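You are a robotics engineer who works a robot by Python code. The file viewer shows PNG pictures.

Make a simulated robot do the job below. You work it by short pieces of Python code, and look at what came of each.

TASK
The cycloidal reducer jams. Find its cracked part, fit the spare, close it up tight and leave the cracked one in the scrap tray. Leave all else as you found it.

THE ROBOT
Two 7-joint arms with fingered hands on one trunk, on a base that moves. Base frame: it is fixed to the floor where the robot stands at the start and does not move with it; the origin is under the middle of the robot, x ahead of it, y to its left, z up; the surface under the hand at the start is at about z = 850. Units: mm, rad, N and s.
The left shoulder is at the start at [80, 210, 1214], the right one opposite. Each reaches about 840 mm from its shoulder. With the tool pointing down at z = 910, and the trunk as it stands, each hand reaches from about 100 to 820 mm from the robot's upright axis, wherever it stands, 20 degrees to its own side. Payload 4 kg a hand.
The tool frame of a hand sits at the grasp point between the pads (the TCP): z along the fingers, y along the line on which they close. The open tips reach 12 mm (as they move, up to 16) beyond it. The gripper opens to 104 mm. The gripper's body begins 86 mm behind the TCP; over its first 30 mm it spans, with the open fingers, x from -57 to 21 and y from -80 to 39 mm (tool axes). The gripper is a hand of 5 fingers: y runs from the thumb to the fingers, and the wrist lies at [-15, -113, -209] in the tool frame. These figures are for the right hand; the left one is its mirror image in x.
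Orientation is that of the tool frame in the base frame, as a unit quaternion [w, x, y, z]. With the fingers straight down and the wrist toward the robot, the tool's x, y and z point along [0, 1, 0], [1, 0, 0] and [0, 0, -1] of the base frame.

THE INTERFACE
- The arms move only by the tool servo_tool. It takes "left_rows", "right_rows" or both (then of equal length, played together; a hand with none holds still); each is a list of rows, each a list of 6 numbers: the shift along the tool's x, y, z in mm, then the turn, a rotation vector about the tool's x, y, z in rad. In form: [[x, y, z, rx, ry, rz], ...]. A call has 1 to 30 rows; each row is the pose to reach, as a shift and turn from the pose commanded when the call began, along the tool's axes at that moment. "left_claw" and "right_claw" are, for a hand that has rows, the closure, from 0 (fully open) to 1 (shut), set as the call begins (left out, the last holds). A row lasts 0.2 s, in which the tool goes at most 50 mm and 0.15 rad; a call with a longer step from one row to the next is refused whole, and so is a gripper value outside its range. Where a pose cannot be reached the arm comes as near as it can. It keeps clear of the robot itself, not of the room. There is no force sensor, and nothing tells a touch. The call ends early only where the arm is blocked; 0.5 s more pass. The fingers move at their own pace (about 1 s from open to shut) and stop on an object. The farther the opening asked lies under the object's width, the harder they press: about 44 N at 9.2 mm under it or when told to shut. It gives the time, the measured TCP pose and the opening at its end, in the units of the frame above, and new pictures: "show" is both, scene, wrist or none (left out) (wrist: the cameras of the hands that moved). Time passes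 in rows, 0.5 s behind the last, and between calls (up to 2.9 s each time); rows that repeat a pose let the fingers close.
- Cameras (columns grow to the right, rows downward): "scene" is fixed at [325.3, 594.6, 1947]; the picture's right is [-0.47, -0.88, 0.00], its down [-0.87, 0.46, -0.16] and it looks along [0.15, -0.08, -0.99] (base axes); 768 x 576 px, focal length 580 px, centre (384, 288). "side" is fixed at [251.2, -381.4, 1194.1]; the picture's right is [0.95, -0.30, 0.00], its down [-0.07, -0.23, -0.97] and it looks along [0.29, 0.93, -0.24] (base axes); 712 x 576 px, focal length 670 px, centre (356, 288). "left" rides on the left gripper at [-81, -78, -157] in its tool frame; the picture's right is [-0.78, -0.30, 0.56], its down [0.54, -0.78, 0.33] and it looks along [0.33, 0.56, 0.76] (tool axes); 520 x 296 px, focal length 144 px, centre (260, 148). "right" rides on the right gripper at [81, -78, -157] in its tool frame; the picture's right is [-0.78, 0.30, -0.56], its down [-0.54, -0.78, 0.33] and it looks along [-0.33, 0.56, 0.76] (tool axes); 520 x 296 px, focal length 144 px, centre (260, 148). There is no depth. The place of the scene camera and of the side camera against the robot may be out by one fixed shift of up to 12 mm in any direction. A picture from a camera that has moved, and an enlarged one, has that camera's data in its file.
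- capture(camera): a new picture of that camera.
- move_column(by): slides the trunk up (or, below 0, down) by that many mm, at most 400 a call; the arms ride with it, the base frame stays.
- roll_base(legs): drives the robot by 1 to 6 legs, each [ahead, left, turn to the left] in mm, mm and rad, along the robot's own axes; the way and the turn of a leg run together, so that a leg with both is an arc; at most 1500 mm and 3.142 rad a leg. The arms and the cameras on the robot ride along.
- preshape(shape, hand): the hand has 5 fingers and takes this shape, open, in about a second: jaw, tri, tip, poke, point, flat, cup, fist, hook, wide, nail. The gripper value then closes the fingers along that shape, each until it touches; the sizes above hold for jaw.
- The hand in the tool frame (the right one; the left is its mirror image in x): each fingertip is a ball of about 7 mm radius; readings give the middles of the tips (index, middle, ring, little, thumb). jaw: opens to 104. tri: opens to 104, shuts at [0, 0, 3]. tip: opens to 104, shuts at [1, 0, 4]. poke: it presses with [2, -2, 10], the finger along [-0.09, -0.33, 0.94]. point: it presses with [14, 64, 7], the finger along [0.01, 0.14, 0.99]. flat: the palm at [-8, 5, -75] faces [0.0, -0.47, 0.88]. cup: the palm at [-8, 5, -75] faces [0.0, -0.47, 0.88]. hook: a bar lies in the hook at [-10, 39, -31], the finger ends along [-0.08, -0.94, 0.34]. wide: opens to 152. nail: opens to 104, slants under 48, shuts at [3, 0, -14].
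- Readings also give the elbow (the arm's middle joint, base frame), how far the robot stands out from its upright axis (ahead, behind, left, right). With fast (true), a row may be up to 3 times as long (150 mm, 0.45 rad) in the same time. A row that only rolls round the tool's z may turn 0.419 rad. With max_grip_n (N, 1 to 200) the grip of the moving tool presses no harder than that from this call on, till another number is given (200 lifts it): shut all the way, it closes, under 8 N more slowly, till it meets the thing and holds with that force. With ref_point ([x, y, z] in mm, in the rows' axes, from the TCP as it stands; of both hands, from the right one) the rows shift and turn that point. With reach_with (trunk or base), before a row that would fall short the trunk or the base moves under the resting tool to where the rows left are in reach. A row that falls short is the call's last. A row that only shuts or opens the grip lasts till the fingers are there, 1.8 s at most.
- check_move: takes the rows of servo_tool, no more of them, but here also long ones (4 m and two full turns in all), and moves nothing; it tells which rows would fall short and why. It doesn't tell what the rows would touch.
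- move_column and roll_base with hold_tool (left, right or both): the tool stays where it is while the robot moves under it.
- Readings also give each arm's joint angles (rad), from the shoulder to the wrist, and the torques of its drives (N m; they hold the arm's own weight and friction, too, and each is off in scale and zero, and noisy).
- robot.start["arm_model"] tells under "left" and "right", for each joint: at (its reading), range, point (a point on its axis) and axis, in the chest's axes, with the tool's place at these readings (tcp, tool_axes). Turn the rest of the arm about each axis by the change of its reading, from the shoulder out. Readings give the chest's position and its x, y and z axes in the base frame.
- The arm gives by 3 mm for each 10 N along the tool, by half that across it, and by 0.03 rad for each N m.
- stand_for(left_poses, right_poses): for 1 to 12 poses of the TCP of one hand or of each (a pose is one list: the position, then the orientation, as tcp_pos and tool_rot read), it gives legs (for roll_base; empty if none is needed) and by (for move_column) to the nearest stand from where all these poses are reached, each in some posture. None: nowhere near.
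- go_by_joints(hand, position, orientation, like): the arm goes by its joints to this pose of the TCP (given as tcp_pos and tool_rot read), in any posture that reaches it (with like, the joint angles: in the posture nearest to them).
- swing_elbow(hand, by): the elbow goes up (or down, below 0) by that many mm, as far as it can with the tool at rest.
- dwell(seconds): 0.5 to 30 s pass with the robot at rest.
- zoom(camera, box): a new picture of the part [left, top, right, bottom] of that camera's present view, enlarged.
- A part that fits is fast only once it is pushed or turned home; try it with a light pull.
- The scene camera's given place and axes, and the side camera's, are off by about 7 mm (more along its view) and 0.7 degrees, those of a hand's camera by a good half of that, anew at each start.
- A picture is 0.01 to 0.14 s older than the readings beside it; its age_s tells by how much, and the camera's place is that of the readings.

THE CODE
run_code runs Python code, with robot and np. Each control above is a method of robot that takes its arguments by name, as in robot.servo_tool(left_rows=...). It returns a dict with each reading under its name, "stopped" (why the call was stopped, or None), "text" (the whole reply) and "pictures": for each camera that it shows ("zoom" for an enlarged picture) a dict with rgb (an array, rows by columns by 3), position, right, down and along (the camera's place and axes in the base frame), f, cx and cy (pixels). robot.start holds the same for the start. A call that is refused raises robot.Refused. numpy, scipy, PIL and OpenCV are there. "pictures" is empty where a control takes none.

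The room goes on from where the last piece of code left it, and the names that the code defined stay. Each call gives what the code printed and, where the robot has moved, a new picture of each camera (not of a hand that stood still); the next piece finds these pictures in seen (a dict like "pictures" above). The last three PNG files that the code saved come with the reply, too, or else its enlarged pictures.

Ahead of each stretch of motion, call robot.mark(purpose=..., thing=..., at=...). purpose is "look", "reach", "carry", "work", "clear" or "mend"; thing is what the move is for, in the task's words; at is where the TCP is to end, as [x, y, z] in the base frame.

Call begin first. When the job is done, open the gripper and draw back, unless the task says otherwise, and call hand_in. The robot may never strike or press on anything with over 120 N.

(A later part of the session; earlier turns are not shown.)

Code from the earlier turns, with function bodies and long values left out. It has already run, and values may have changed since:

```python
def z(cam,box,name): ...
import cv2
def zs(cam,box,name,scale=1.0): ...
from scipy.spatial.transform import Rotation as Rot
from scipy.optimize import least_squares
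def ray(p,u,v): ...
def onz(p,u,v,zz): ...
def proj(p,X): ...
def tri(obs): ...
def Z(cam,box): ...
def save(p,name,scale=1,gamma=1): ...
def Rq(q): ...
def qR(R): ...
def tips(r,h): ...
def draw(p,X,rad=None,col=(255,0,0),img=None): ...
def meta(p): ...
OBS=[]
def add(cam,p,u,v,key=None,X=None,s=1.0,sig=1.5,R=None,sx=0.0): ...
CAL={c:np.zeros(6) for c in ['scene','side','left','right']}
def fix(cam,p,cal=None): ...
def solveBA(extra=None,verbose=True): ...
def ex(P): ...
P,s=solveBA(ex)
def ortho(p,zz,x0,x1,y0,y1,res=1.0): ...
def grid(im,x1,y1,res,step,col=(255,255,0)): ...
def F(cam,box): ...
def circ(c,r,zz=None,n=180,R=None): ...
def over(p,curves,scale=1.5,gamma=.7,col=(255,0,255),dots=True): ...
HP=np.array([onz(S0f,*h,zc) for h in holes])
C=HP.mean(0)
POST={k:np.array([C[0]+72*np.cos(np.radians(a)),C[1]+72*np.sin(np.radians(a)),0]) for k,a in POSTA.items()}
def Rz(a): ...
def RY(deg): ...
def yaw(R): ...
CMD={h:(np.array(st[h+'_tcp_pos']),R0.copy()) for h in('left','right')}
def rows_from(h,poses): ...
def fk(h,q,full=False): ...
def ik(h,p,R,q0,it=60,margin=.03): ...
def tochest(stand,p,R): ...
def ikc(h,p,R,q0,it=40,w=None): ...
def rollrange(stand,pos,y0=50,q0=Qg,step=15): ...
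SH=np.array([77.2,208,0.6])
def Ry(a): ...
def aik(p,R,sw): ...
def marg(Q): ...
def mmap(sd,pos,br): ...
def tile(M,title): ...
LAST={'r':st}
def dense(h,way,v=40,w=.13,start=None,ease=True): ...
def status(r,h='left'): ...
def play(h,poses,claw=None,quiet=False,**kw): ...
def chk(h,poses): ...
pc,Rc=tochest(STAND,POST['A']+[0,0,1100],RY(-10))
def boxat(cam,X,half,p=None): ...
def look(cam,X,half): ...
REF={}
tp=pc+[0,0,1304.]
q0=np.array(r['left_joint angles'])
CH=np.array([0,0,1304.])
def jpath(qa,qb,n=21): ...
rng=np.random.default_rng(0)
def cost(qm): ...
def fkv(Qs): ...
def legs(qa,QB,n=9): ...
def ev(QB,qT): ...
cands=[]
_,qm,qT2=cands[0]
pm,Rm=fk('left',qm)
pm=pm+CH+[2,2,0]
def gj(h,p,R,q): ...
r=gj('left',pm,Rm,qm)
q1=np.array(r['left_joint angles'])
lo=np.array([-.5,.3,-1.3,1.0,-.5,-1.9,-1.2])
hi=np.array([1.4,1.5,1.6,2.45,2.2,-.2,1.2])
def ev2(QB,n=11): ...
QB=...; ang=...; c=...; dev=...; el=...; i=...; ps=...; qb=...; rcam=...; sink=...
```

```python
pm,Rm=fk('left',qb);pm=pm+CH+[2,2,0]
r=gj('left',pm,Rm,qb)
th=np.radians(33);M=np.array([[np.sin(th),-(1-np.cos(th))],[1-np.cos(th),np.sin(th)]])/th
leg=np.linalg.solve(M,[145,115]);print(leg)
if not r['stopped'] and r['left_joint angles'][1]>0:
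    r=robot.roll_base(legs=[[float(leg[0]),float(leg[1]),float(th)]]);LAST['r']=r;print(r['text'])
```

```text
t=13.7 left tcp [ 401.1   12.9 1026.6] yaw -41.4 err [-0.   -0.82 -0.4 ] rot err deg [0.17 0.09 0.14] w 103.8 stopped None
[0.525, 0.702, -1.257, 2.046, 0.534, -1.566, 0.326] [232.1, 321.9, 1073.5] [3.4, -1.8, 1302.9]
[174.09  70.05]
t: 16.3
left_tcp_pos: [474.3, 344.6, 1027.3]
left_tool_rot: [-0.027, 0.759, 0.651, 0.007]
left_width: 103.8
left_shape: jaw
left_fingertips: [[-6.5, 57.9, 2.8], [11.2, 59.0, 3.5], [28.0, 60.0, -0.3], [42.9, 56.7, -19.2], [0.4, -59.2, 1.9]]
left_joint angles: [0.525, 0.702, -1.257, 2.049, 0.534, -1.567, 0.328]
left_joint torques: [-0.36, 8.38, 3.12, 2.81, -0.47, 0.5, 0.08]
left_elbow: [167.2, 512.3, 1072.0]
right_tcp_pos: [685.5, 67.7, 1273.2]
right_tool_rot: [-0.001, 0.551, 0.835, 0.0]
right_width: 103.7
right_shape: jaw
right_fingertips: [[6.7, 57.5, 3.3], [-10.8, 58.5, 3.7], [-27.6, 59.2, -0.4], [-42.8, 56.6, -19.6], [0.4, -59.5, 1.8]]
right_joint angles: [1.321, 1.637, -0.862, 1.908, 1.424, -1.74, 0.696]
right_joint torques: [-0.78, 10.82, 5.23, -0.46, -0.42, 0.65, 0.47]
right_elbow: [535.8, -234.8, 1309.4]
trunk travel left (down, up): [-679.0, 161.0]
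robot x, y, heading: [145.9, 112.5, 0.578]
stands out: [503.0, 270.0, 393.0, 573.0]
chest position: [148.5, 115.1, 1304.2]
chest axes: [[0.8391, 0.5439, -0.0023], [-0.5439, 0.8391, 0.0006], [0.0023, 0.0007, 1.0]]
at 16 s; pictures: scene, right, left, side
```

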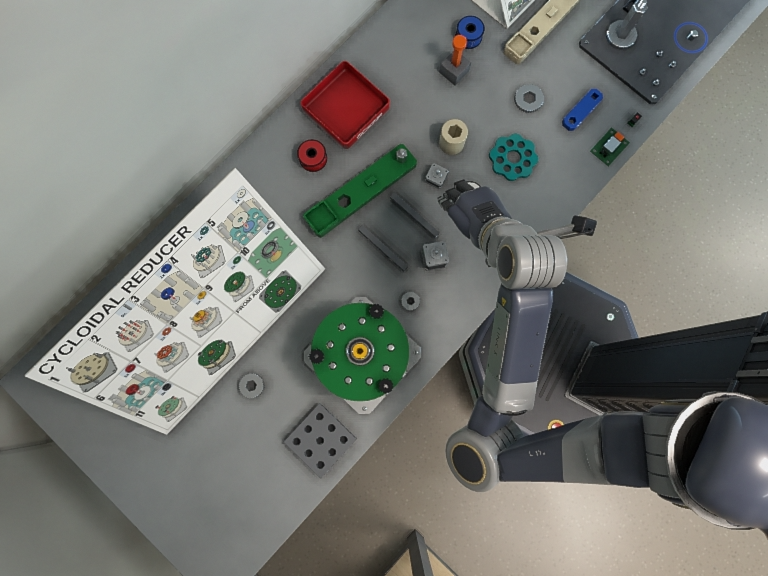

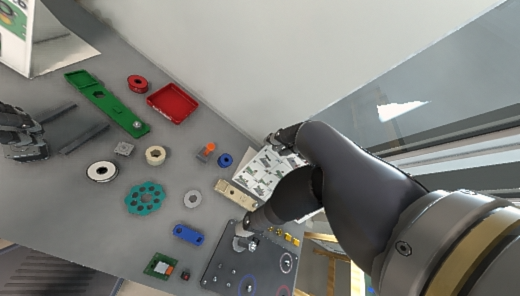

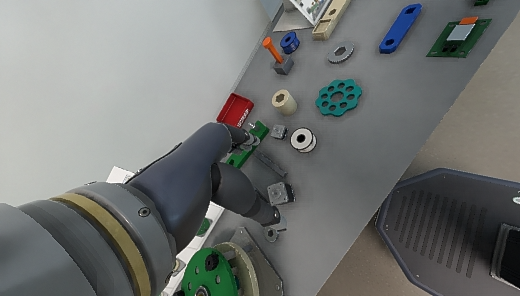

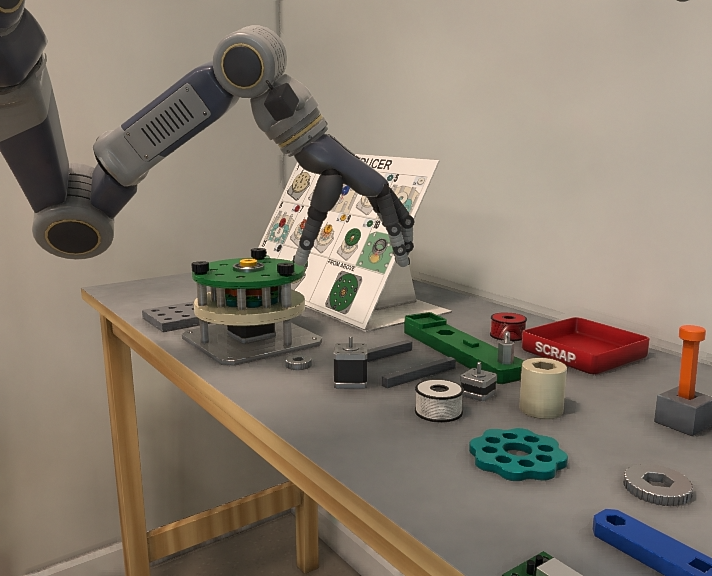

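```python
def resync(r,h='left'): CMD[h]=(np.array(r[h+'_tcp_pos']),Rq(r[h+'_tool_rot']))
resync(r);resync(r,'right')
r=robot.preshape(shape='tri',hand='left');LAST['r']=r;print(r['left_fingertips'],r['left_width']);status(r)
for k in 'ABC':
    pos=POST[k]+[0,0,976]
    chk('left',[(pos+[0,0,50],RY(-10))]+[(pos,RY(a)) for a in range(-10,131,20)]+[(pos,RY(a)) for a in range(110,-131,-20)])
L0=Z('left',[215,60,395,240]);save(L0,'a.png',2)
print(L0['rgb'].shape)
```

```text
[[-7.9, 57.8, 3.0], [9.3, 58.8, 3.9], [24.5, -7.0, -51.4], [36.2, -8.9, -56.3], [0.4, -59.2, 1.9]] 102.1
t=17.2 left tcp [ 475.2  343.9 1026.7] yaw -8.7 err [ 0.9 -0.7 -0.6] rot err deg [0. 0. 0.] w 102.1 stopped None
every row is in reach
every row is in reach
every row is in reach
(296, 520, 3)
at 17 s; pictures: scene, side, a.png
```

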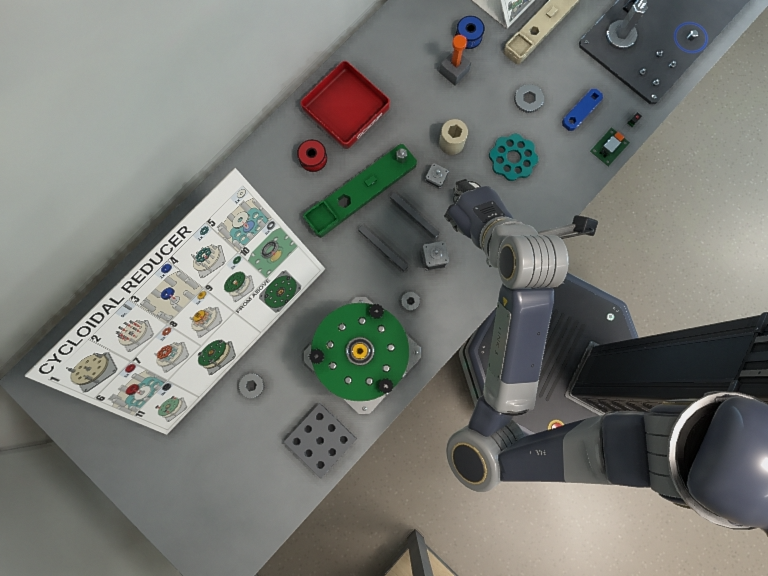

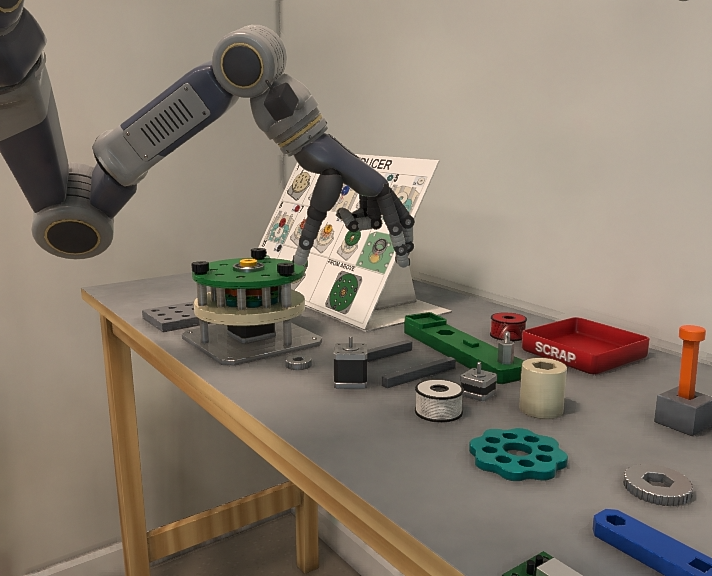

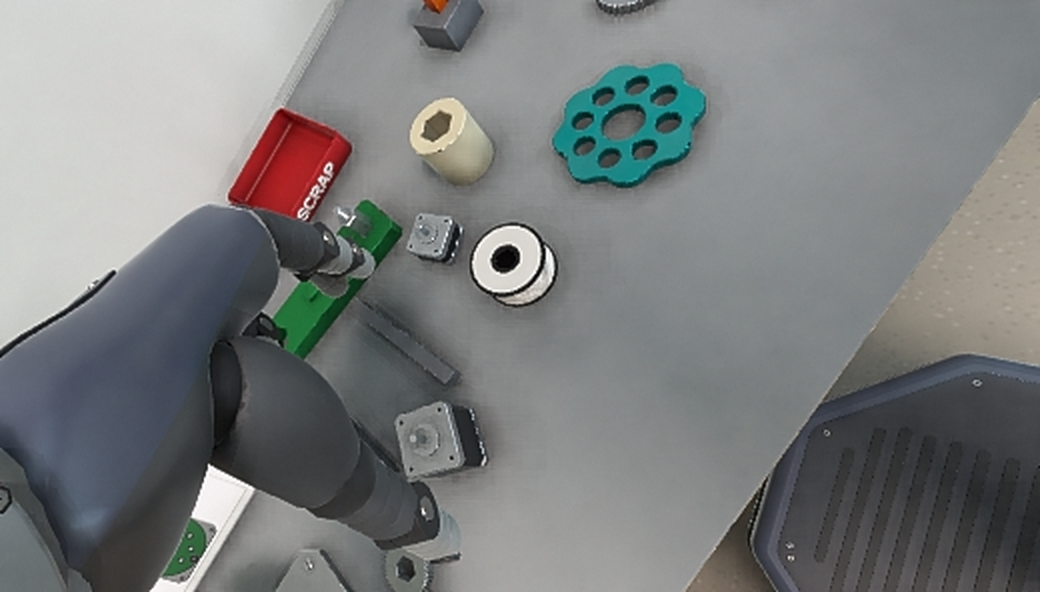

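```python
LOG=[]
def rec(r,h='left'): LOG.append((CMD[h][0].copy(),CMD[h][1].copy(),np.array(r[h+'_tcp_pos']),Rq(r[h+'_tool_rot'])))
rec(r)
robot.mark(purpose='reach',thing='thumb nut of the reducer',at=[437,551,976])
r=play('left',dense('left',[(POST['A']+[5,-40,1025],RY(-10)),(POST['A']+[0,0,1000],RY(-10))],v=[45,25]),claw=.57);rec(r)
print(r['left_fingertips'],r['left_joint angles'],r['chest position'])
def lookh(X,half):
    p=fix('left',robot.capture(camera='left')['pictures']['left'])
    return F('left',boxat('left',X,half,p))
def ball(p,c,rad,n=40):
    d=c-p['position'];d/=np.linalg.norm(d);a=np.cross(d,p['right']);a/=np.linalg.norm(a);b=np.cross(d,a)
    t=np.linspace(0,2*np.pi,n);return c+rad*(np.outer(np.cos(t),a)+np.outer(np.sin(t),b))
T=tips(r,'left')
d=look('side',POST['A']+[0,0,1010],48);save(over(d,[ball(d,t,7) for t in T],1.4),'a.png')
hcam=lookh(C+[20,-20,0],50);save(over(hcam,[ball(hcam,t,7) for t in T[[0,4]]]+[h_[None] for h_ in HP]+[P['nA'][None]],2.2),'b.png')
```

```text
t=19.4 left tcp [ 435.3  550.  1000.5] yaw -10.0 err [-1.69 -0.75  0.5 ] rot err deg [-0.18 -0.15  0.02] w 43.2 stopped None
[[-8.9, 28.8, 3.3], [8.9, 29.4, 4.5], [24.1, -6.9, -55.4], [36.4, -7.7, -62.0], [0.0, -30.1, 3.0]] [1.07, 0.7, -1.122, 1.768, 0.974, -1.417, -0.426] [147.7, 115.6, 1304.4]
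at 19 s; pictures: scene, left, side, a.png, b.png
```

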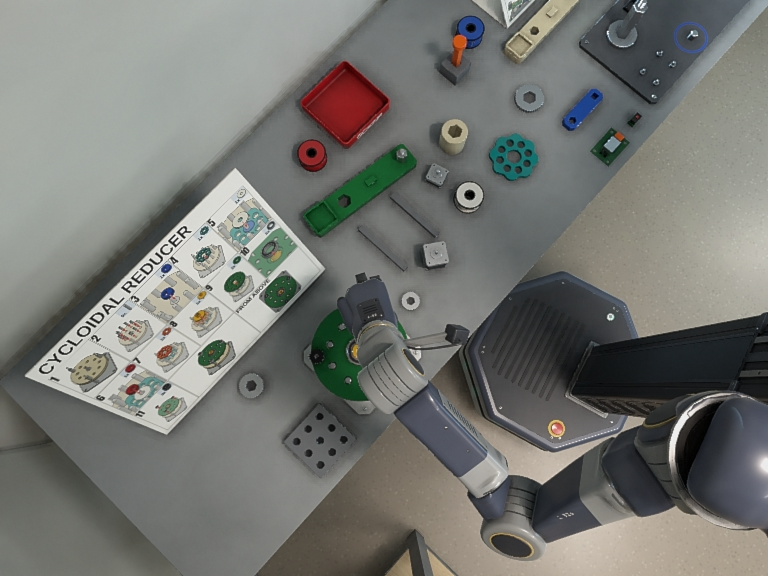

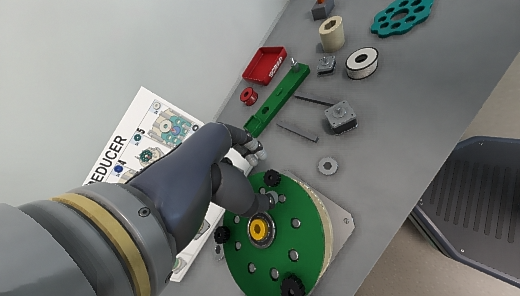

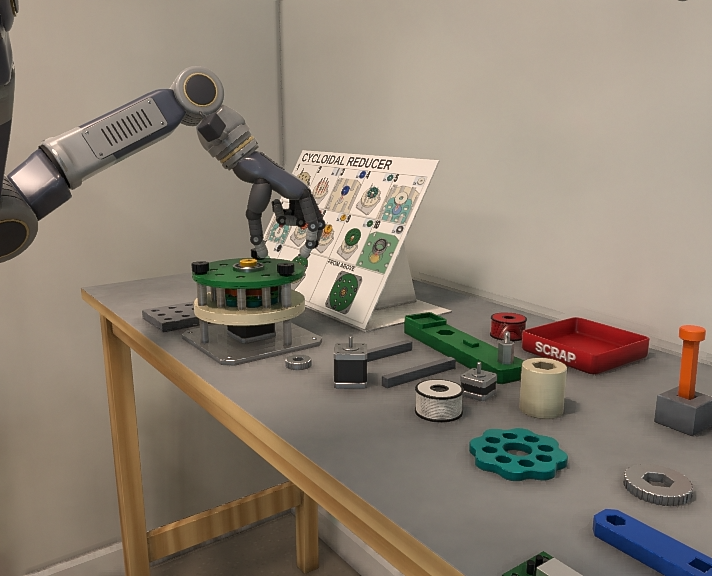

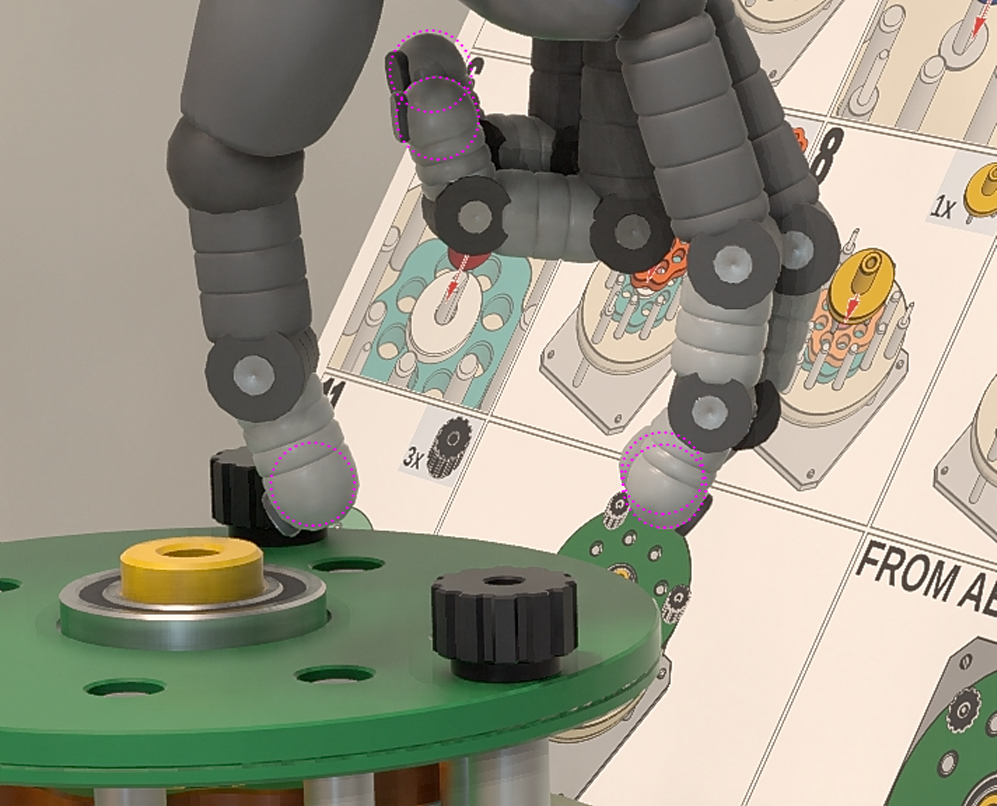

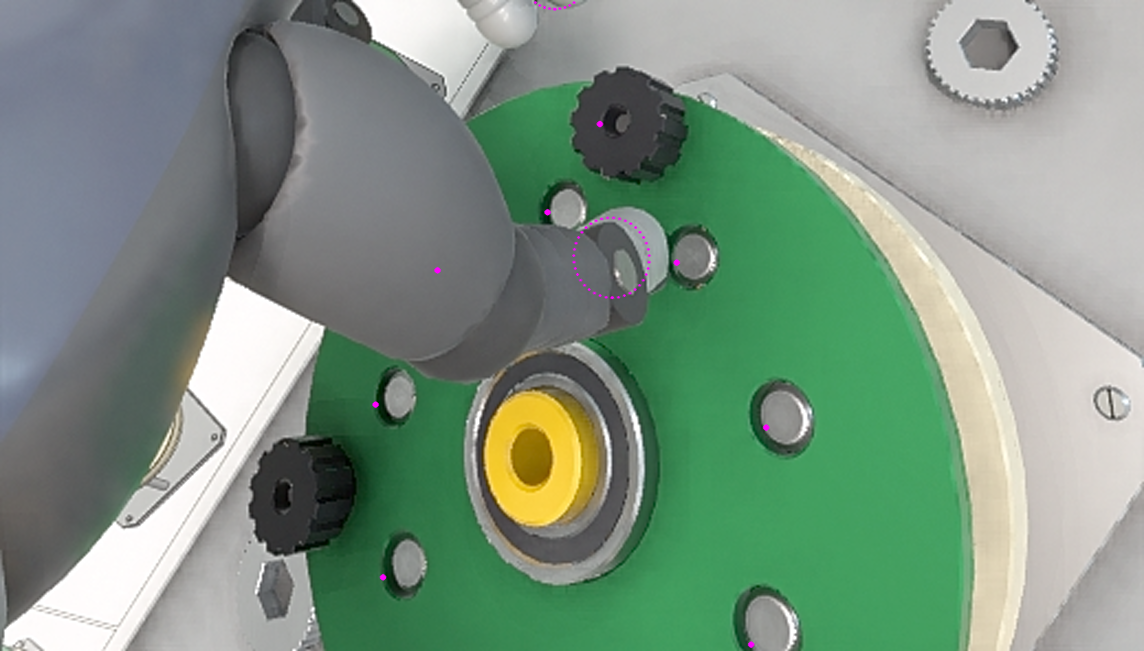

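```python
def unfix(cam,p):
    c=CAL[cam];R2=np.stack([p['right'],p['down'],p['along']],1);Rc=R2@Rot.from_rotvec(c[3:]).as_matrix().T
    q=dict(p);q['position']=p['position']-Rc@c[:3];q['right'],q['down'],q['along']=Rc.T;return q
hr=unfix('left',hcam)
for uv in[(567,206),(694,256),(784,418),(768,623),(397,396),(406,566)]:
    i=np.argmin(np.linalg.norm(proj(hcam,HP)*2.2-uv,axis=1));add('left',hr,*uv,X=HP[i],s=2.2,sig=.7,sx=.4)
for k,uv in dict(nA=(618,120),nC=(284,496),hub=(532,457),scr1=(1112,402)).items(): add('left',hr,*uv,X=P[k],s=2.2,sig=.7,sx=.4)
add('left',hr,628,249,X=T[4],s=2.2,sig=.7,sx=.3)
dr=unfix('side',d);add('side',dr,312,483,X=T[4],s=1.4,sx=.5);add('side',dr,666,486,X=T[0],s=1.4,sx=.5)
# far features from the previous pose
L0f=fix('left',L0)
for uv in[(637,84),(664,95),(668,122),(644,149),(609,157),(585,146),(583,120),(603,96)]:
    SP=np.array([P[f'sp{i}'] for i in range(8)]);pr_=proj(L0f,SP)*2;pr_+=np.array([624,121])-pr_.mean(0)
    add('left',L0,*uv,X=SP[np.argmin(np.linalg.norm(pr_-uv,axis=1))],s=2,sig=.8,sx=1.5)
keepS={c:CAL[c].copy() for c in('scene','side')}
def solvecam(cam):
    ob=[o for o in OBS if o['cam']==cam and o['X'] is not None]
    def res(x):
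        cal=dict(CAL);cal[cam]=x;rr=[]
        for o in ob:
            q=fix(cam,o['p'],cal);w=(o['X']-q['position'])@q['along'];rr+=list((proj(q,o['X'])-[o['u'],o['v']])/np.hypot(o['sig'],o['sx']*q['f']/w))
        return np.r_[rr,x[:3]/3,x[3:]/.005]
    s=least_squares(res,CAL[cam],x_scale='jac');CAL[cam]=s.x;print(s.x[:3],np.degrees(s.x[3:]),s.fun.round(1))
solvecam('left')
def offs(n=8):
    L=LOG[-n:];e=np.array([m-c for c,_,m,_ in L]);w=np.array([Rot.from_matrix(Rm@Rc_.T).as_rotvec() for _,Rc_,_,Rm in L]);return e,np.degrees(w)
print(*offs())
```

```text
[ 0. -0.  0.] [-0. -0.  0.] [ -8.5   2.8  -7.1   2.8  -6.9   3.7  -6.2   8.   -9.6   3.9  -9.9   4.9  -7.6   1.7 -10.3   3.8  -8.1   4.   -4.3   4.4  -7.4   3.7  -1.2   0.8  -0.9   0.6
  -1.1   0.7  -1.1   0.5  -1.3   0.9  -1.5   0.2  -1.4   0.6  -0.9   0.4   0.   -0.    0.   -0.   -0.    0. ]
[[ 0.9  -0.7  -0.6 ]
 [-1.69 -0.75  0.5 ]] [[ 0.    0.    0.  ]
 [-0.18 -0.15  0.02]]
at 19 s; pictures: none, as the robot has not moved
```

```python
CAL['left']=np.array([.5,.5,.5,.001,.001,.001]);solvecam('left')
robot.mark(purpose='reach',thing='thumb nut of the reducer',at=[437,551,977])
OFF=np.array([-1.0,-.7,0.])   # measured minus commanded so far
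CMD['left']=(CMD['left'][0]+OFF,CMD['left'][1]);LOG.clear()
pA=POST['A']+[0,0,977.3]
r=play('left',dense('left',[(pA,RY(-10))],v=12));rec(r)
r=play('left',[(pA,RY(-10))],claw=1,max_grip_n=25);rec(r)
print(r['left_fingertips'],r['left_joint torques'])
T=tips(r,'left')
d=look('side',POST['A']+[0,0,978],24);hcam=lookh(POST['A']+[0,0,975],22)
def pair(a,b,name='a.png'):
    h=max(a.shape[0],b.shape[0]);f=lambda x:cv2.copyMakeBorder(x,0,h-x.shape[0],0,4,cv2.BORDER_CONSTANT)
    save(np.hstack([f(a),f(b)]),name)
pair(over(d,[ball(d,t,7) for t in T[[0,4]]],1),over(hcam,[ball(hcam,t,7) for t in T[[0,1,4]]]+[P['nA'][None]],1.5))
```

```text
[-2.83 -0.38 -3.44] [-0.16 -0.23  0.31] [-1.1  0.3 -0.4 -0.3 -0.4 -0.8  0.7  1.8 -0.4  0.2 -0.3 -0.3 -0.6 -0.2  0.1 -0.6  0.3 -0.5  0.2 -0.4  1.2  0.2 -0.   0.5  0.2  0.3  0.   0.2  0.1  0.1 -0.
  0.5 -0.2 -0.1 -0.1  0.3  0.3  0.1 -0.9 -0.1 -1.1 -0.6 -0.8  1.1]
t=20.4 left tcp [438.3 549.8 976.9] yaw -10.0 err [ 1.31 -0.95 -0.4 ] rot err deg [-0.18 -0.15  0.02] w 43.2 stopped None
t=21.9 left tcp [437.8 550.  976.9] yaw -10.0 err [ 0.81 -0.75 -0.4 ] rot err deg [-0.18 -0.15  0.02] w 16.4 stopped None
[[-7.7, 15.5, 4.0], [9.0, 14.1, 3.8], [25.2, -7.2, -57.3], [35.3, -8.9, -64.1], [-1.7, -16.6, 2.8]] [0.1, 9.49, 3.43, 3.93, 0.33, 0.86, -0.1]
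at 22 s; pictures: scene, left, side, a.png
```

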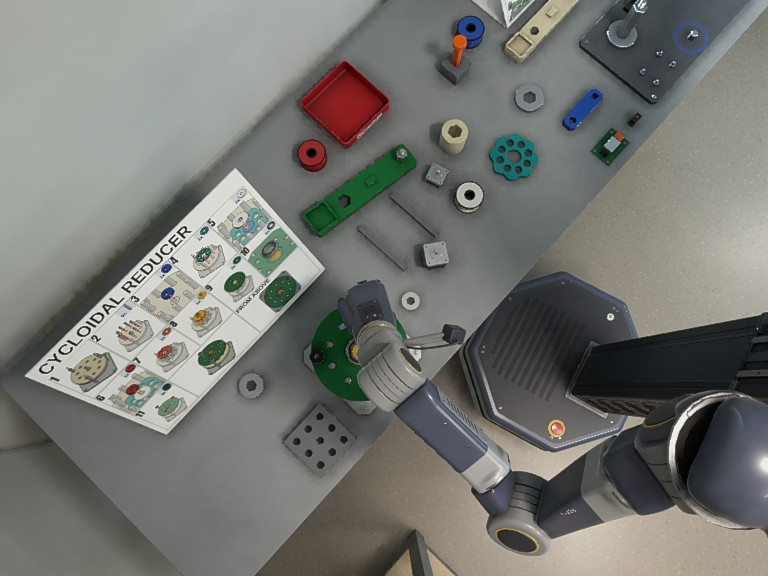

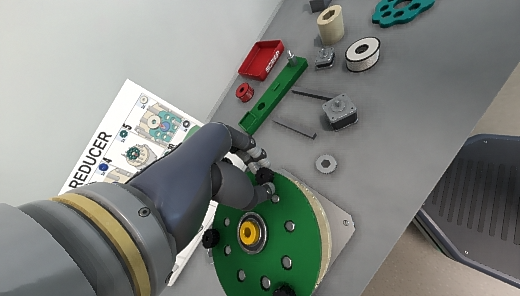

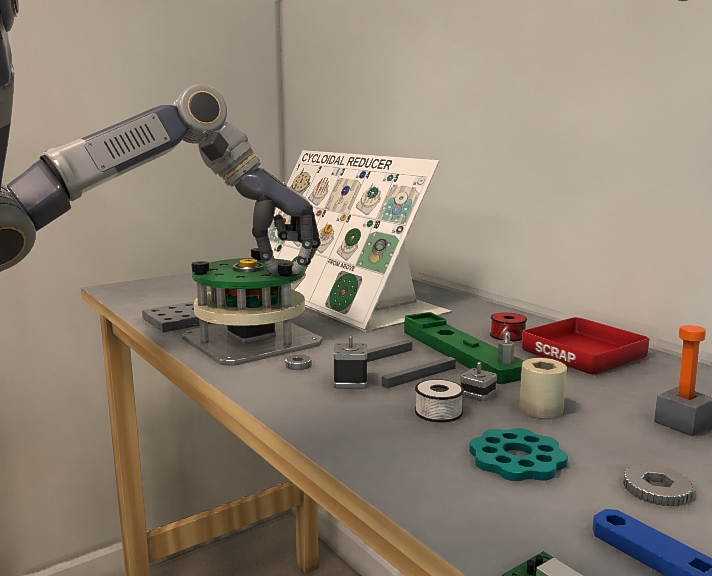

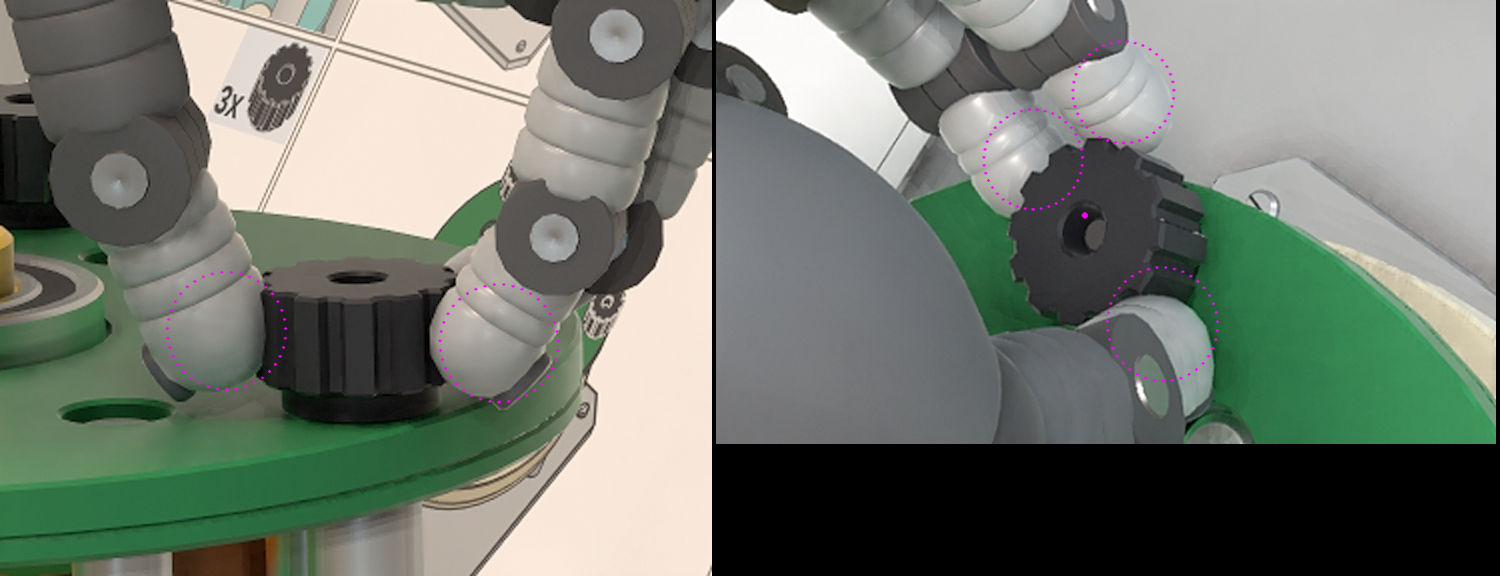

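```python
def roll(pos,a0,a1,step=22.,first=None):
    n=int(np.ceil(abs(a1-a0)/step))+1
    k=np.r_[.5,np.ones(n-2),.5] if n>2 else np.ones(n)
    if first: k=np.r_[first,k]
    return [(np.array(pos,float),RY(a)) for a in a0+(a1-a0)*np.cumsum(k)/k.sum()]
robot.mark(purpose='work',thing='thumb nut of the reducer',at=list(map(float,pA)))
r=play('left',roll(pA,-10,130,first=[.25]),claw=1,max_grip_n=45);rec(r)
print(r['left_fingertips'],r['left_joint angles'],r['left_joint torques'])
T=tips(r,'left')
d=look('side',POST['A']+[0,0,972],24);hcam=lookh(POST['A']+[0,0,975],22)
pair(over(d,[circ(POST['A'],12,979.7,40),circ(POST['A'],9,963.7,40)],1),over(hcam,[P['nA'][None]],1.5))
```

```text
t=25.1 left tcp [438.5 547.8 978.6] yaw 130.5 err [ 1.51 -2.95  1.3 ] rot err deg [0.11 0.04 0.5 ] w 11.3 stopped None
[[-7.7, 15.5, 4.0], [10.9, 11.7, 3.7], [24.2, -4.3, -64.7], [37.6, -5.8, -69.9], [-6.1, -14.8, 2.1]] [-0.599, 0.639, 0.476, 1.405, -1.011, -2.014, 1.487] [0.3, 14.76, -2.69, 4.02, -0.78, 0.42, 0.09]
at 25 s; pictures: scene, left, side, a.png
```

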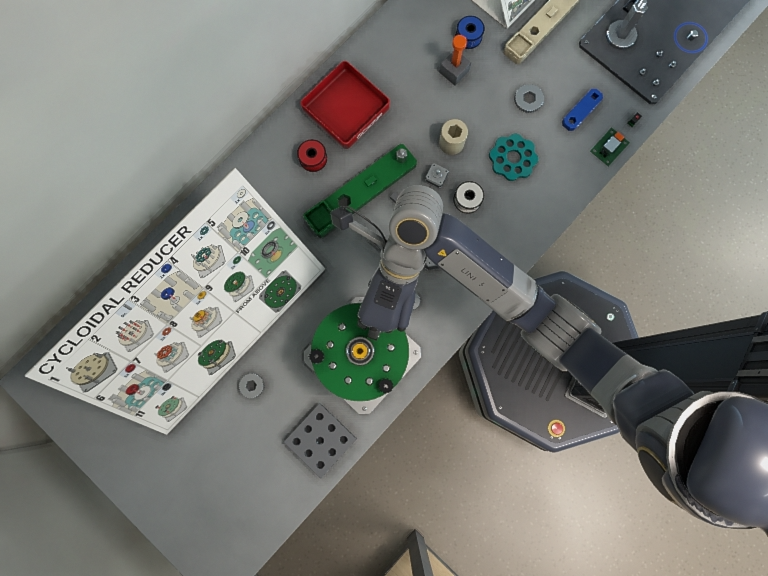

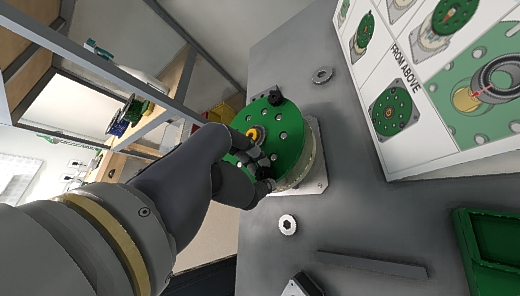

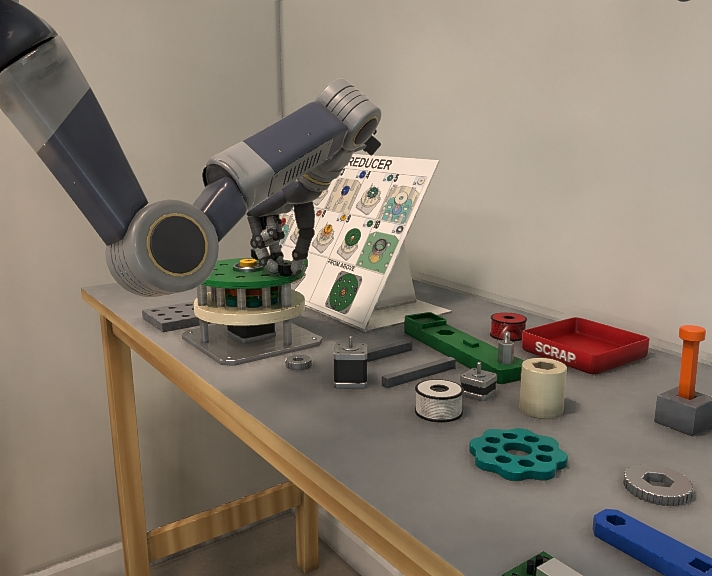

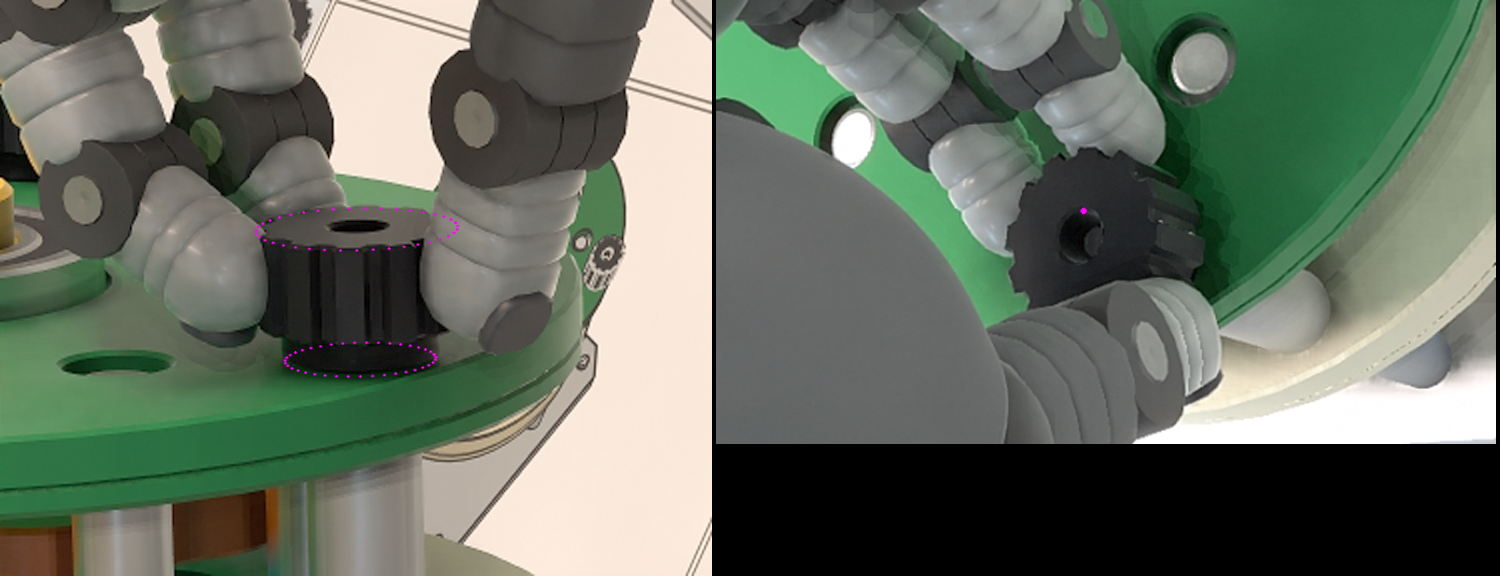

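```python
def gray(p): return cv2.cvtColor(p['rgb'],cv2.COLOR_RGB2GRAY).astype(np.float32)
def nutrise(k,show=False):
    ref=REF['d'+k];cur=look('side',POST[k]+[0,0,972],24)
    u,v=proj(ref,POST[k]+[0,0,979.8]);u=int(u);v=int(v)
    a=gray(ref)[v-11:v+12,u-45:u+46];b=gray(cur)[v-11-150:v+12+15,u-45-8:u+46+8]
    m=cv2.matchTemplate(b,a,cv2.TM_CCOEFF_NORMED);_,s,_,(x,y)=cv2.minMaxLoc(m)
    yy=y
    if 0<y<m.shape[0]-1: yy=y+.5*(m[y-1,x]-m[y+1,x])/(m[y-1,x]-2*m[y,x]+m[y+1,x])
    sc=(proj(ref,POST[k]+[0,0,979.8])-proj(ref,POST[k]+[0,0,980.8]))[1]
    if show: pair(over(ref,[],1)[120:420,180:540],over(cur,[],1)[120:420,180:540])
    return round(float((150-yy)/sc),2),round(s,2),x-8
print(nutrise('A',True))
for a0,a1 in[(-130,100),(-150,100)]:
    chk('left',[(pA,RY(a)) for a in np.arange(110,a0-1,-20)])
```

```text
(0.39, 0.95, 0)
left hand would fall short: row 10, 11, 12, 13 (row 10: joint 6, 7 at its end (1 is at the shoulder); short by 1.0 mm and 0.96 rad; another posture of the arm reaches the last pose; with reach_with the robot looks for a place from which the rows are in reach)
left hand would fall short: row 10, 11, 12, 13 (row 10: joint 6, 7 at its end (1 is at the shoulder); short by 1.0 mm and 0.96 rad; another posture of the arm reaches the last pose; with reach_with the robot looks for a place from which the rows are in reach)
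at 25 s; pictures: scene, side, a.png
```

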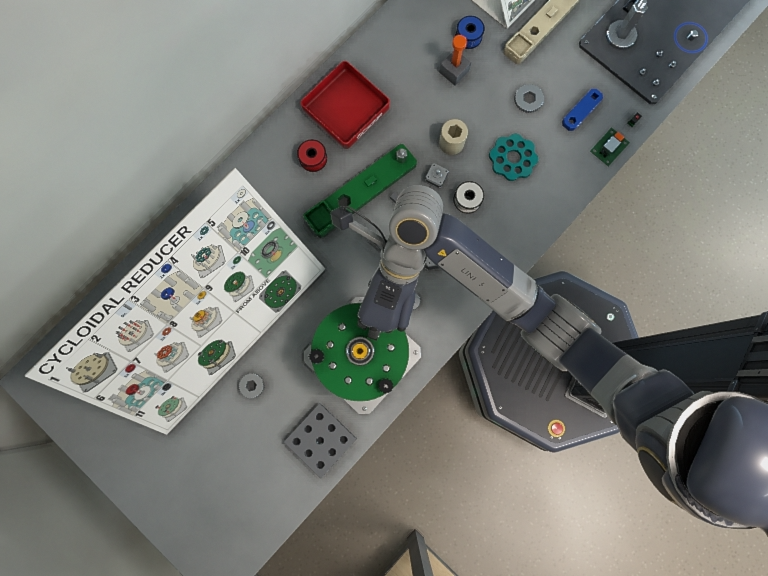

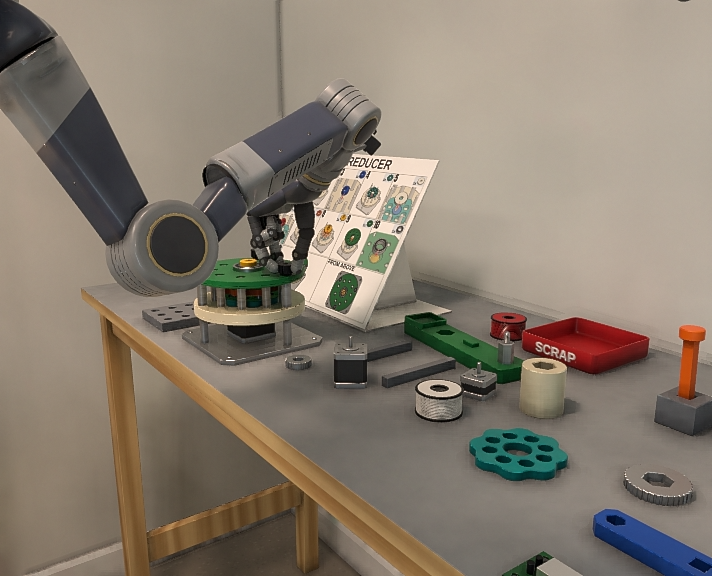

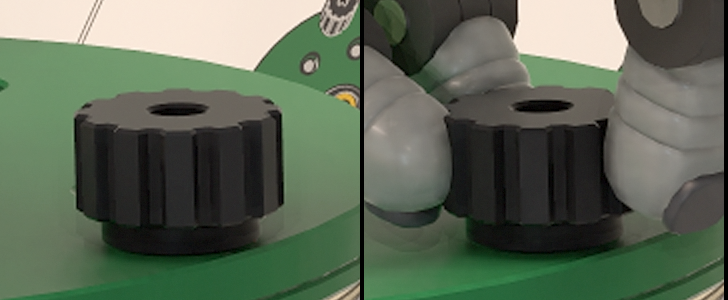

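```python
SDn=(147.7,115.2,33.0,90.3)
def swivel(q):
    _,_,pt,_=fk('left',q,True);U=pt[5]-SH;U/=np.linalg.norm(U);dn=np.array([0,0,-1.]);dn-=dn@U*U;dn/=np.linalg.norm(dn);e=pt[3]-SH
    return np.degrees(np.arctan2(e@np.cross(U,dn),e@dn))
def emu(q,pos,angs,sd=None):
    out=[];q=np.array(q,float)
    for a in angs:
        q,ok=ik('left',*tochest(sd or SDn,pos,RY(a)),q,it=12,margin=0.0);out.append((a,ok,q.copy()))
    return out
qs=[1.07,0.7,-1.122,1.768,0.974,-1.417,-0.426];qn=r['left_joint angles']
o=emu(qs,pA,np.arange(-10,131,10));print(o[-1],qn,swivel(qs),swivel(np.array(qn)))
for a,ok,q in emu(qn,pA,np.arange(130,-131,-10))[::2]: print(a,ok,q,round(swivel(q)))
for k in 'ABC':
  for sw in(60,80,100):
    pos=POST[k]+[0,0,979]
    q=aik(*tochest(SDn,pos,RY(0)),np.radians([sw]))[0][0,1]
    up=emu(q,pos,np.arange(0,181,10));dn=emu(q,pos,np.arange(0,-181,-10))
    f=lambda L:[(int(a),round(swivel(q)),round(float(marg(q)),2)) for a,ok,q in L[6::2] if ok]
    print(k,sw,f(up),f(dn))
```

```text
(np.int64(130), True, array([-0.59,  0.64,  0.47,  1.4 , -1.  , -2.  ,  1.48])) [-0.599, 0.639, 0.476, 1.405, -1.011, -2.014, 1.487] 37.11843749954715 -16.360369604384957
130 True [-0.59  0.64  0.48  1.4  -1.01 -2.    1.48] -16
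110 True [-0.61  0.51  0.43  1.57 -0.91 -1.87  1.2 ] -12
90 True [-0.59  0.4   0.42  1.73 -0.76 -1.73  0.91] -9
70 True [-0.54  0.3   0.42  1.85 -0.54 -1.6   0.59] -7
50 True [-0.46  0.25  0.45  1.91 -0.28 -1.5   0.21] -7
30 True [-0.35  0.25  0.49  1.91  0.01 -1.5  -0.21] -7
10 True [-0.24  0.32  0.51  1.84  0.24 -1.6  -0.62] -9
-10 True [-0.13  0.41  0.5   1.72  0.38 -1.76 -0.97] -12
-30 True [-0.04  0.52  0.45  1.56  0.46 -1.93 -1.28] -13
-50 True [ 0.25  0.6   0.04  1.39  0.68 -2.   -1.44] -1
-70 True [ 0.48  0.74 -0.42  1.21  0.98 -2.   -1.6 ] 17
-90 True [ 0.54  0.92 -0.76  1.05  1.23 -2.01 -1.83] 34
-110 True [ 0.52  1.08 -1.07  0.93  1.43 -2.01 -2.1 ] 53
-130 True [ 0.46  1.22 -1.34  0.86  1.58 -2.01 -2.4 ] 70
A 60 [(60, 46, 0.36), (80, 43, 0.13), (100, 66, 0.02), (120, 80, 0.0), (140, 87, 0.0), (160, 90, 0.0)] [(-60, 68, 0.6), (-80, 71, 0.42), (-100, 75, 0.25), (-120, 79, 0.13), (-140, 83, 0.04), (-160, 87, 0.0)]
A 80 [(60, 63, 0.42), (80, 58, 0.16), (100, 65, 0.01), (120, 80, 0.0), (140, 87, 0.0), (160, 90, 0.0)] [(-60, 81, 0.73), (-80, 82, 0.51), (-100, 85, 0.33), (-120, 88, 0.19), (-140, 92, 0.1), (-160, 95, 0.06)]
A 100 [(60, 79, 0.52), (80, 74, 0.25), (100, 68, 0.03), (120, 80, 0.01), (140, 87, 0.0), (160, 90, 0.0)] [(-60, 91, 0.79), (-80, 91, 0.59), (-100, 93, 0.39), (-120, 95, 0.24), (-140, 98, 0.15), (-160, 102, 0.11)]
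B 60 [(60, 39, 0.25), (80, 33, 0.26), (100, 30, 0.02), (120, 1, 0.0), (140, -17, 0.01), (160, -32, 0.0), (180, -47, 0.0)] [(-60, 69, 0.46), (-80, 73, 0.31), (-100, 76, 0.18), (-120, 80, 0.08), (-140, 84, 0.02), (-160, 88, 0.0)]
B 80 [(60, 58, 0.32), (80, 51, 0.27), (100, 45, 0.01), (120, 79, 0.02), (140, 86, 0.0), (160, 90, 0.0)] [(-60, 82, 0.57), (-80, 84, 0.42), (-100, 86, 0.27), (-120, 89, 0.17), (-140, 92, 0.1), (-160, 96, 0.08)]
B 100 [(60, 75, 0.4), (80, 67, 0.34), (100, 60, 0.05), (120, 79, 0.01), (140, 86, 0.0), (160, 90, 0.0)] [(-60, 92, 0.59), (-80, 93, 0.5), (-100, 94, 0.35), (-120, 97, 0.24), (-140, 99, 0.17), (-160, 102, 0.15)]
C 60 [(60, 53, 0.63), (80, 51, 0.4), (100, 49, 0.19), (120, 47, 0.02), (140, 70, 0.0), (160, 80, 0.0), (180, 86, 0.0)] [(-60, 66, 0.39), (-80, 71, 0.22), (-100, 76, 0.08), (-120, 82, 0.01)]
C 80 [(60, 78, 0.76), (80, 74, 0.51), (100, 71, 0.28), (120, 67, 0.1), (140, 70, 0.0), (160, 80, 0.0), (180, 86, 0.0)] [(-60, 79, 0.47), (-80, 82, 0.27), (-100, 87, 0.11), (-120, 93, 0.02)]
C 100 [(60, 107, 0.57), (80, 103, 0.62), (100, 100, 0.5), (120, 96, 0.31), (140, 93, 0.17), (160, 90, 0.07), (180, 86, 0.0)] [(-60, 89, 0.54), (-80, 92, 0.31), (-100, 96, 0.14), (-120, 101, 0.04)]
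at 25 s; pictures: none, as the robot has not moved
```

```python
OPEN=.63
def hold(): return [(CMD['left'][0].copy(),CMD['left'][1].copy())]
RISE={'A':.39,'B':0.,'C':0.}
def gpos(k,extra=0): return POST[k]+[0,0,977.5+RISE[k]+extra]
r=play('left',hold()+roll(gpos('A'),130,20),claw=OPEN);rec(r)
q=np.array(r['left_joint angles']);print(q,swivel(q),r['left_elbow'])
El=aik(*tochest(SDn,gpos('A'),RY(20)),np.radians([95]))[1][0];by=El[2]+1304.3-r['left_elbow'][2];print(by)
r=robot.swing_elbow(hand='left',by=float(by));LAST['r']=r;q=np.array(r['left_joint angles']);print(q,swivel(q),r['left_elbow'],r['chest position']);status(r)
print([(int(a),round(swivel(q_)),round(float(marg(q_)),2)) for a,ok,q_ in emu(q,gpos('A'),np.r_[20:-131:-10,-120:91:10])[::3]])
```

```text
t=28.5 left tcp [438.7 549.8 977.2] yaw 20.2 err [ 1.71 -0.95 -0.69] rot err deg [-0.09  0.07  0.2 ] w 38.5 stopped None
[-0.33  0.28  0.54  1.89  0.13 -1.55 -0.42] -8.775296942817967 [166.8, 340.7, 1009.3]
257.2069425887746
[-0.82  1.45  1.94  1.9  -0.64 -1.21 -1.6 ] -96.75541825332607 [383.8, 244.8, 1273.4] [149.1, 113.7, 1302.7]
t=31.4 left tcp [438.9 549.8 977.4] yaw 20.2 err [ 1.91 -0.95 -0.49] rot err deg [-0.09  0.07  0.2 ] w 38.5 stopped None
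[(20, -97, 0.62), (-10, -90, 0.42), (-40, -84, 0.15), (-70, -82, 0.0), (-100, -89, 0.0), (-130, -146, 0.0), (-100, -146, 0.0), (-70, -147, 0.0), (-40, -148, 0.0), (-10, -148, 0.0), (20, -148, 0.0), (50, -147, 0.01), (80, -141, 0.11)]
at 31 s; pictures: scene, left, side
```

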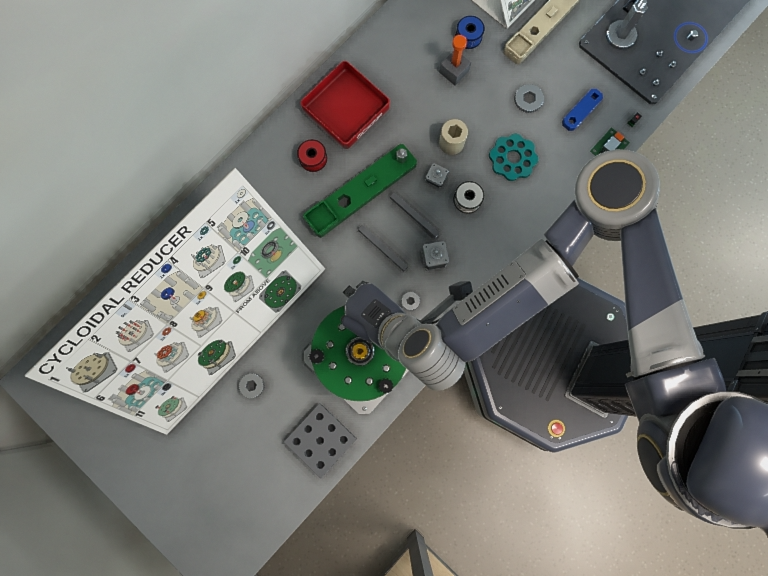

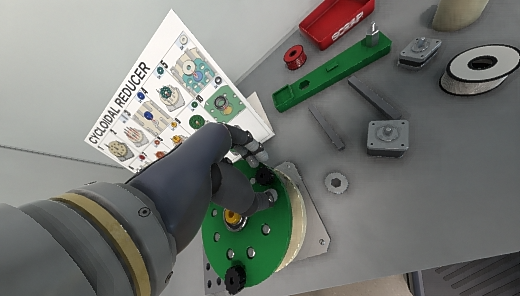

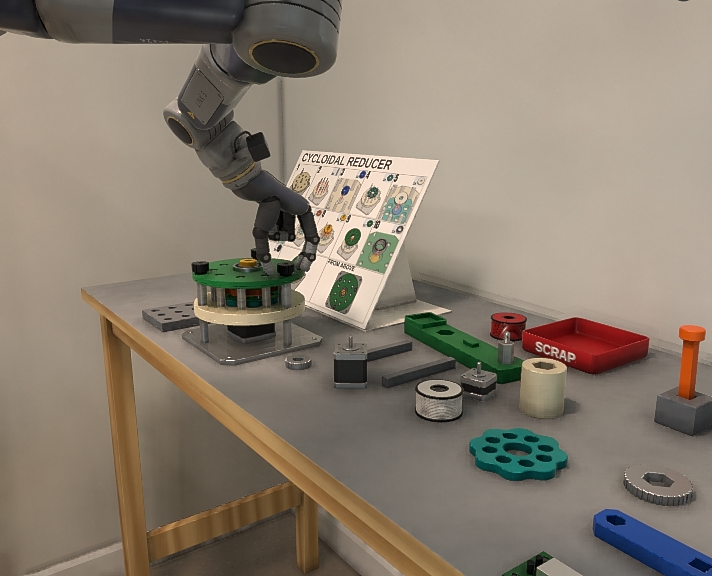

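```python
f=lambda L,n=2:[(int(a),round(swivel(q_)),round(float(marg(q_)),2)) for a,ok,q_ in L[::n] if ok]
print(f(emu(q,gpos('A'),np.r_[20:221:10])))
print(f(emu(q,gpos('A'),np.r_[20:-61:-10])))
chk('left',[(gpos('A'),RY(a)) for a in np.r_[0:-41:-20,-20:201:20,180:-41:-20]])
for sw in(-10,-3,0,3):
    qq=aik(*tochest(SDn,gpos('A'),RY(20)),np.radians([sw]))[0][0,1]
    print(sw,qq,f(emu(qq,gpos('A'),np.r_[20:-101:-10])))
```

```text
[(20, -97, 0.62), (40, -103, 0.55), (60, -115, 0.44), (80, -148, 0.0), (100, -148, 0.0), (120, -147, 0.0), (140, -147, 0.0), (160, -146, 0.0), (180, -146, 0.0), (200, -146, 0.0), (220, -146, 0.0)]
[(20, -97, 0.62), (0, -92, 0.53), (-20, -88, 0.31), (-40, -84, 0.15), (-60, -80, 0.02)]
every row is in reach
-10 [-0.37  0.29  0.59  1.88  0.12 -1.55 -0.44] [(20, -10, 0.46), (0, -13, 0.32), (-20, -15, 0.14), (-40, -13, 0.0), (-60, 8, 0.0), (-80, 25, 0.0), (-100, 44, 0.0)]
-3 [-0.03  0.26  0.19  1.88  0.19 -1.53 -0.34] [(20, -3, 0.48), (0, -4, 0.36), (-20, -5, 0.2), (-40, -5, 0.05), (-60, 9, 0.01), (-80, 25, 0.0), (-100, 44, 0.0)]
0 [ 0.13  0.25  0.    1.88  0.21 -1.53 -0.3 ] [(20, 0, 0.48), (0, 0, 0.38), (-20, 0, 0.23), (-40, 1, 0.09), (-60, 8, 0.0), (-80, 25, 0.0), (-100, 44, 0.0)]
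3 [ 0.3   0.26 -0.19  1.88  0.24 -1.52 -0.26] [(20, 3, 0.49), (0, 3, 0.4), (-20, 5, 0.27), (-40, 7, 0.14), (-60, 10, 0.02), (-80, 25, 0.0), (-100, 44, 0.0)]
at 31 s; pictures: scene, side
```

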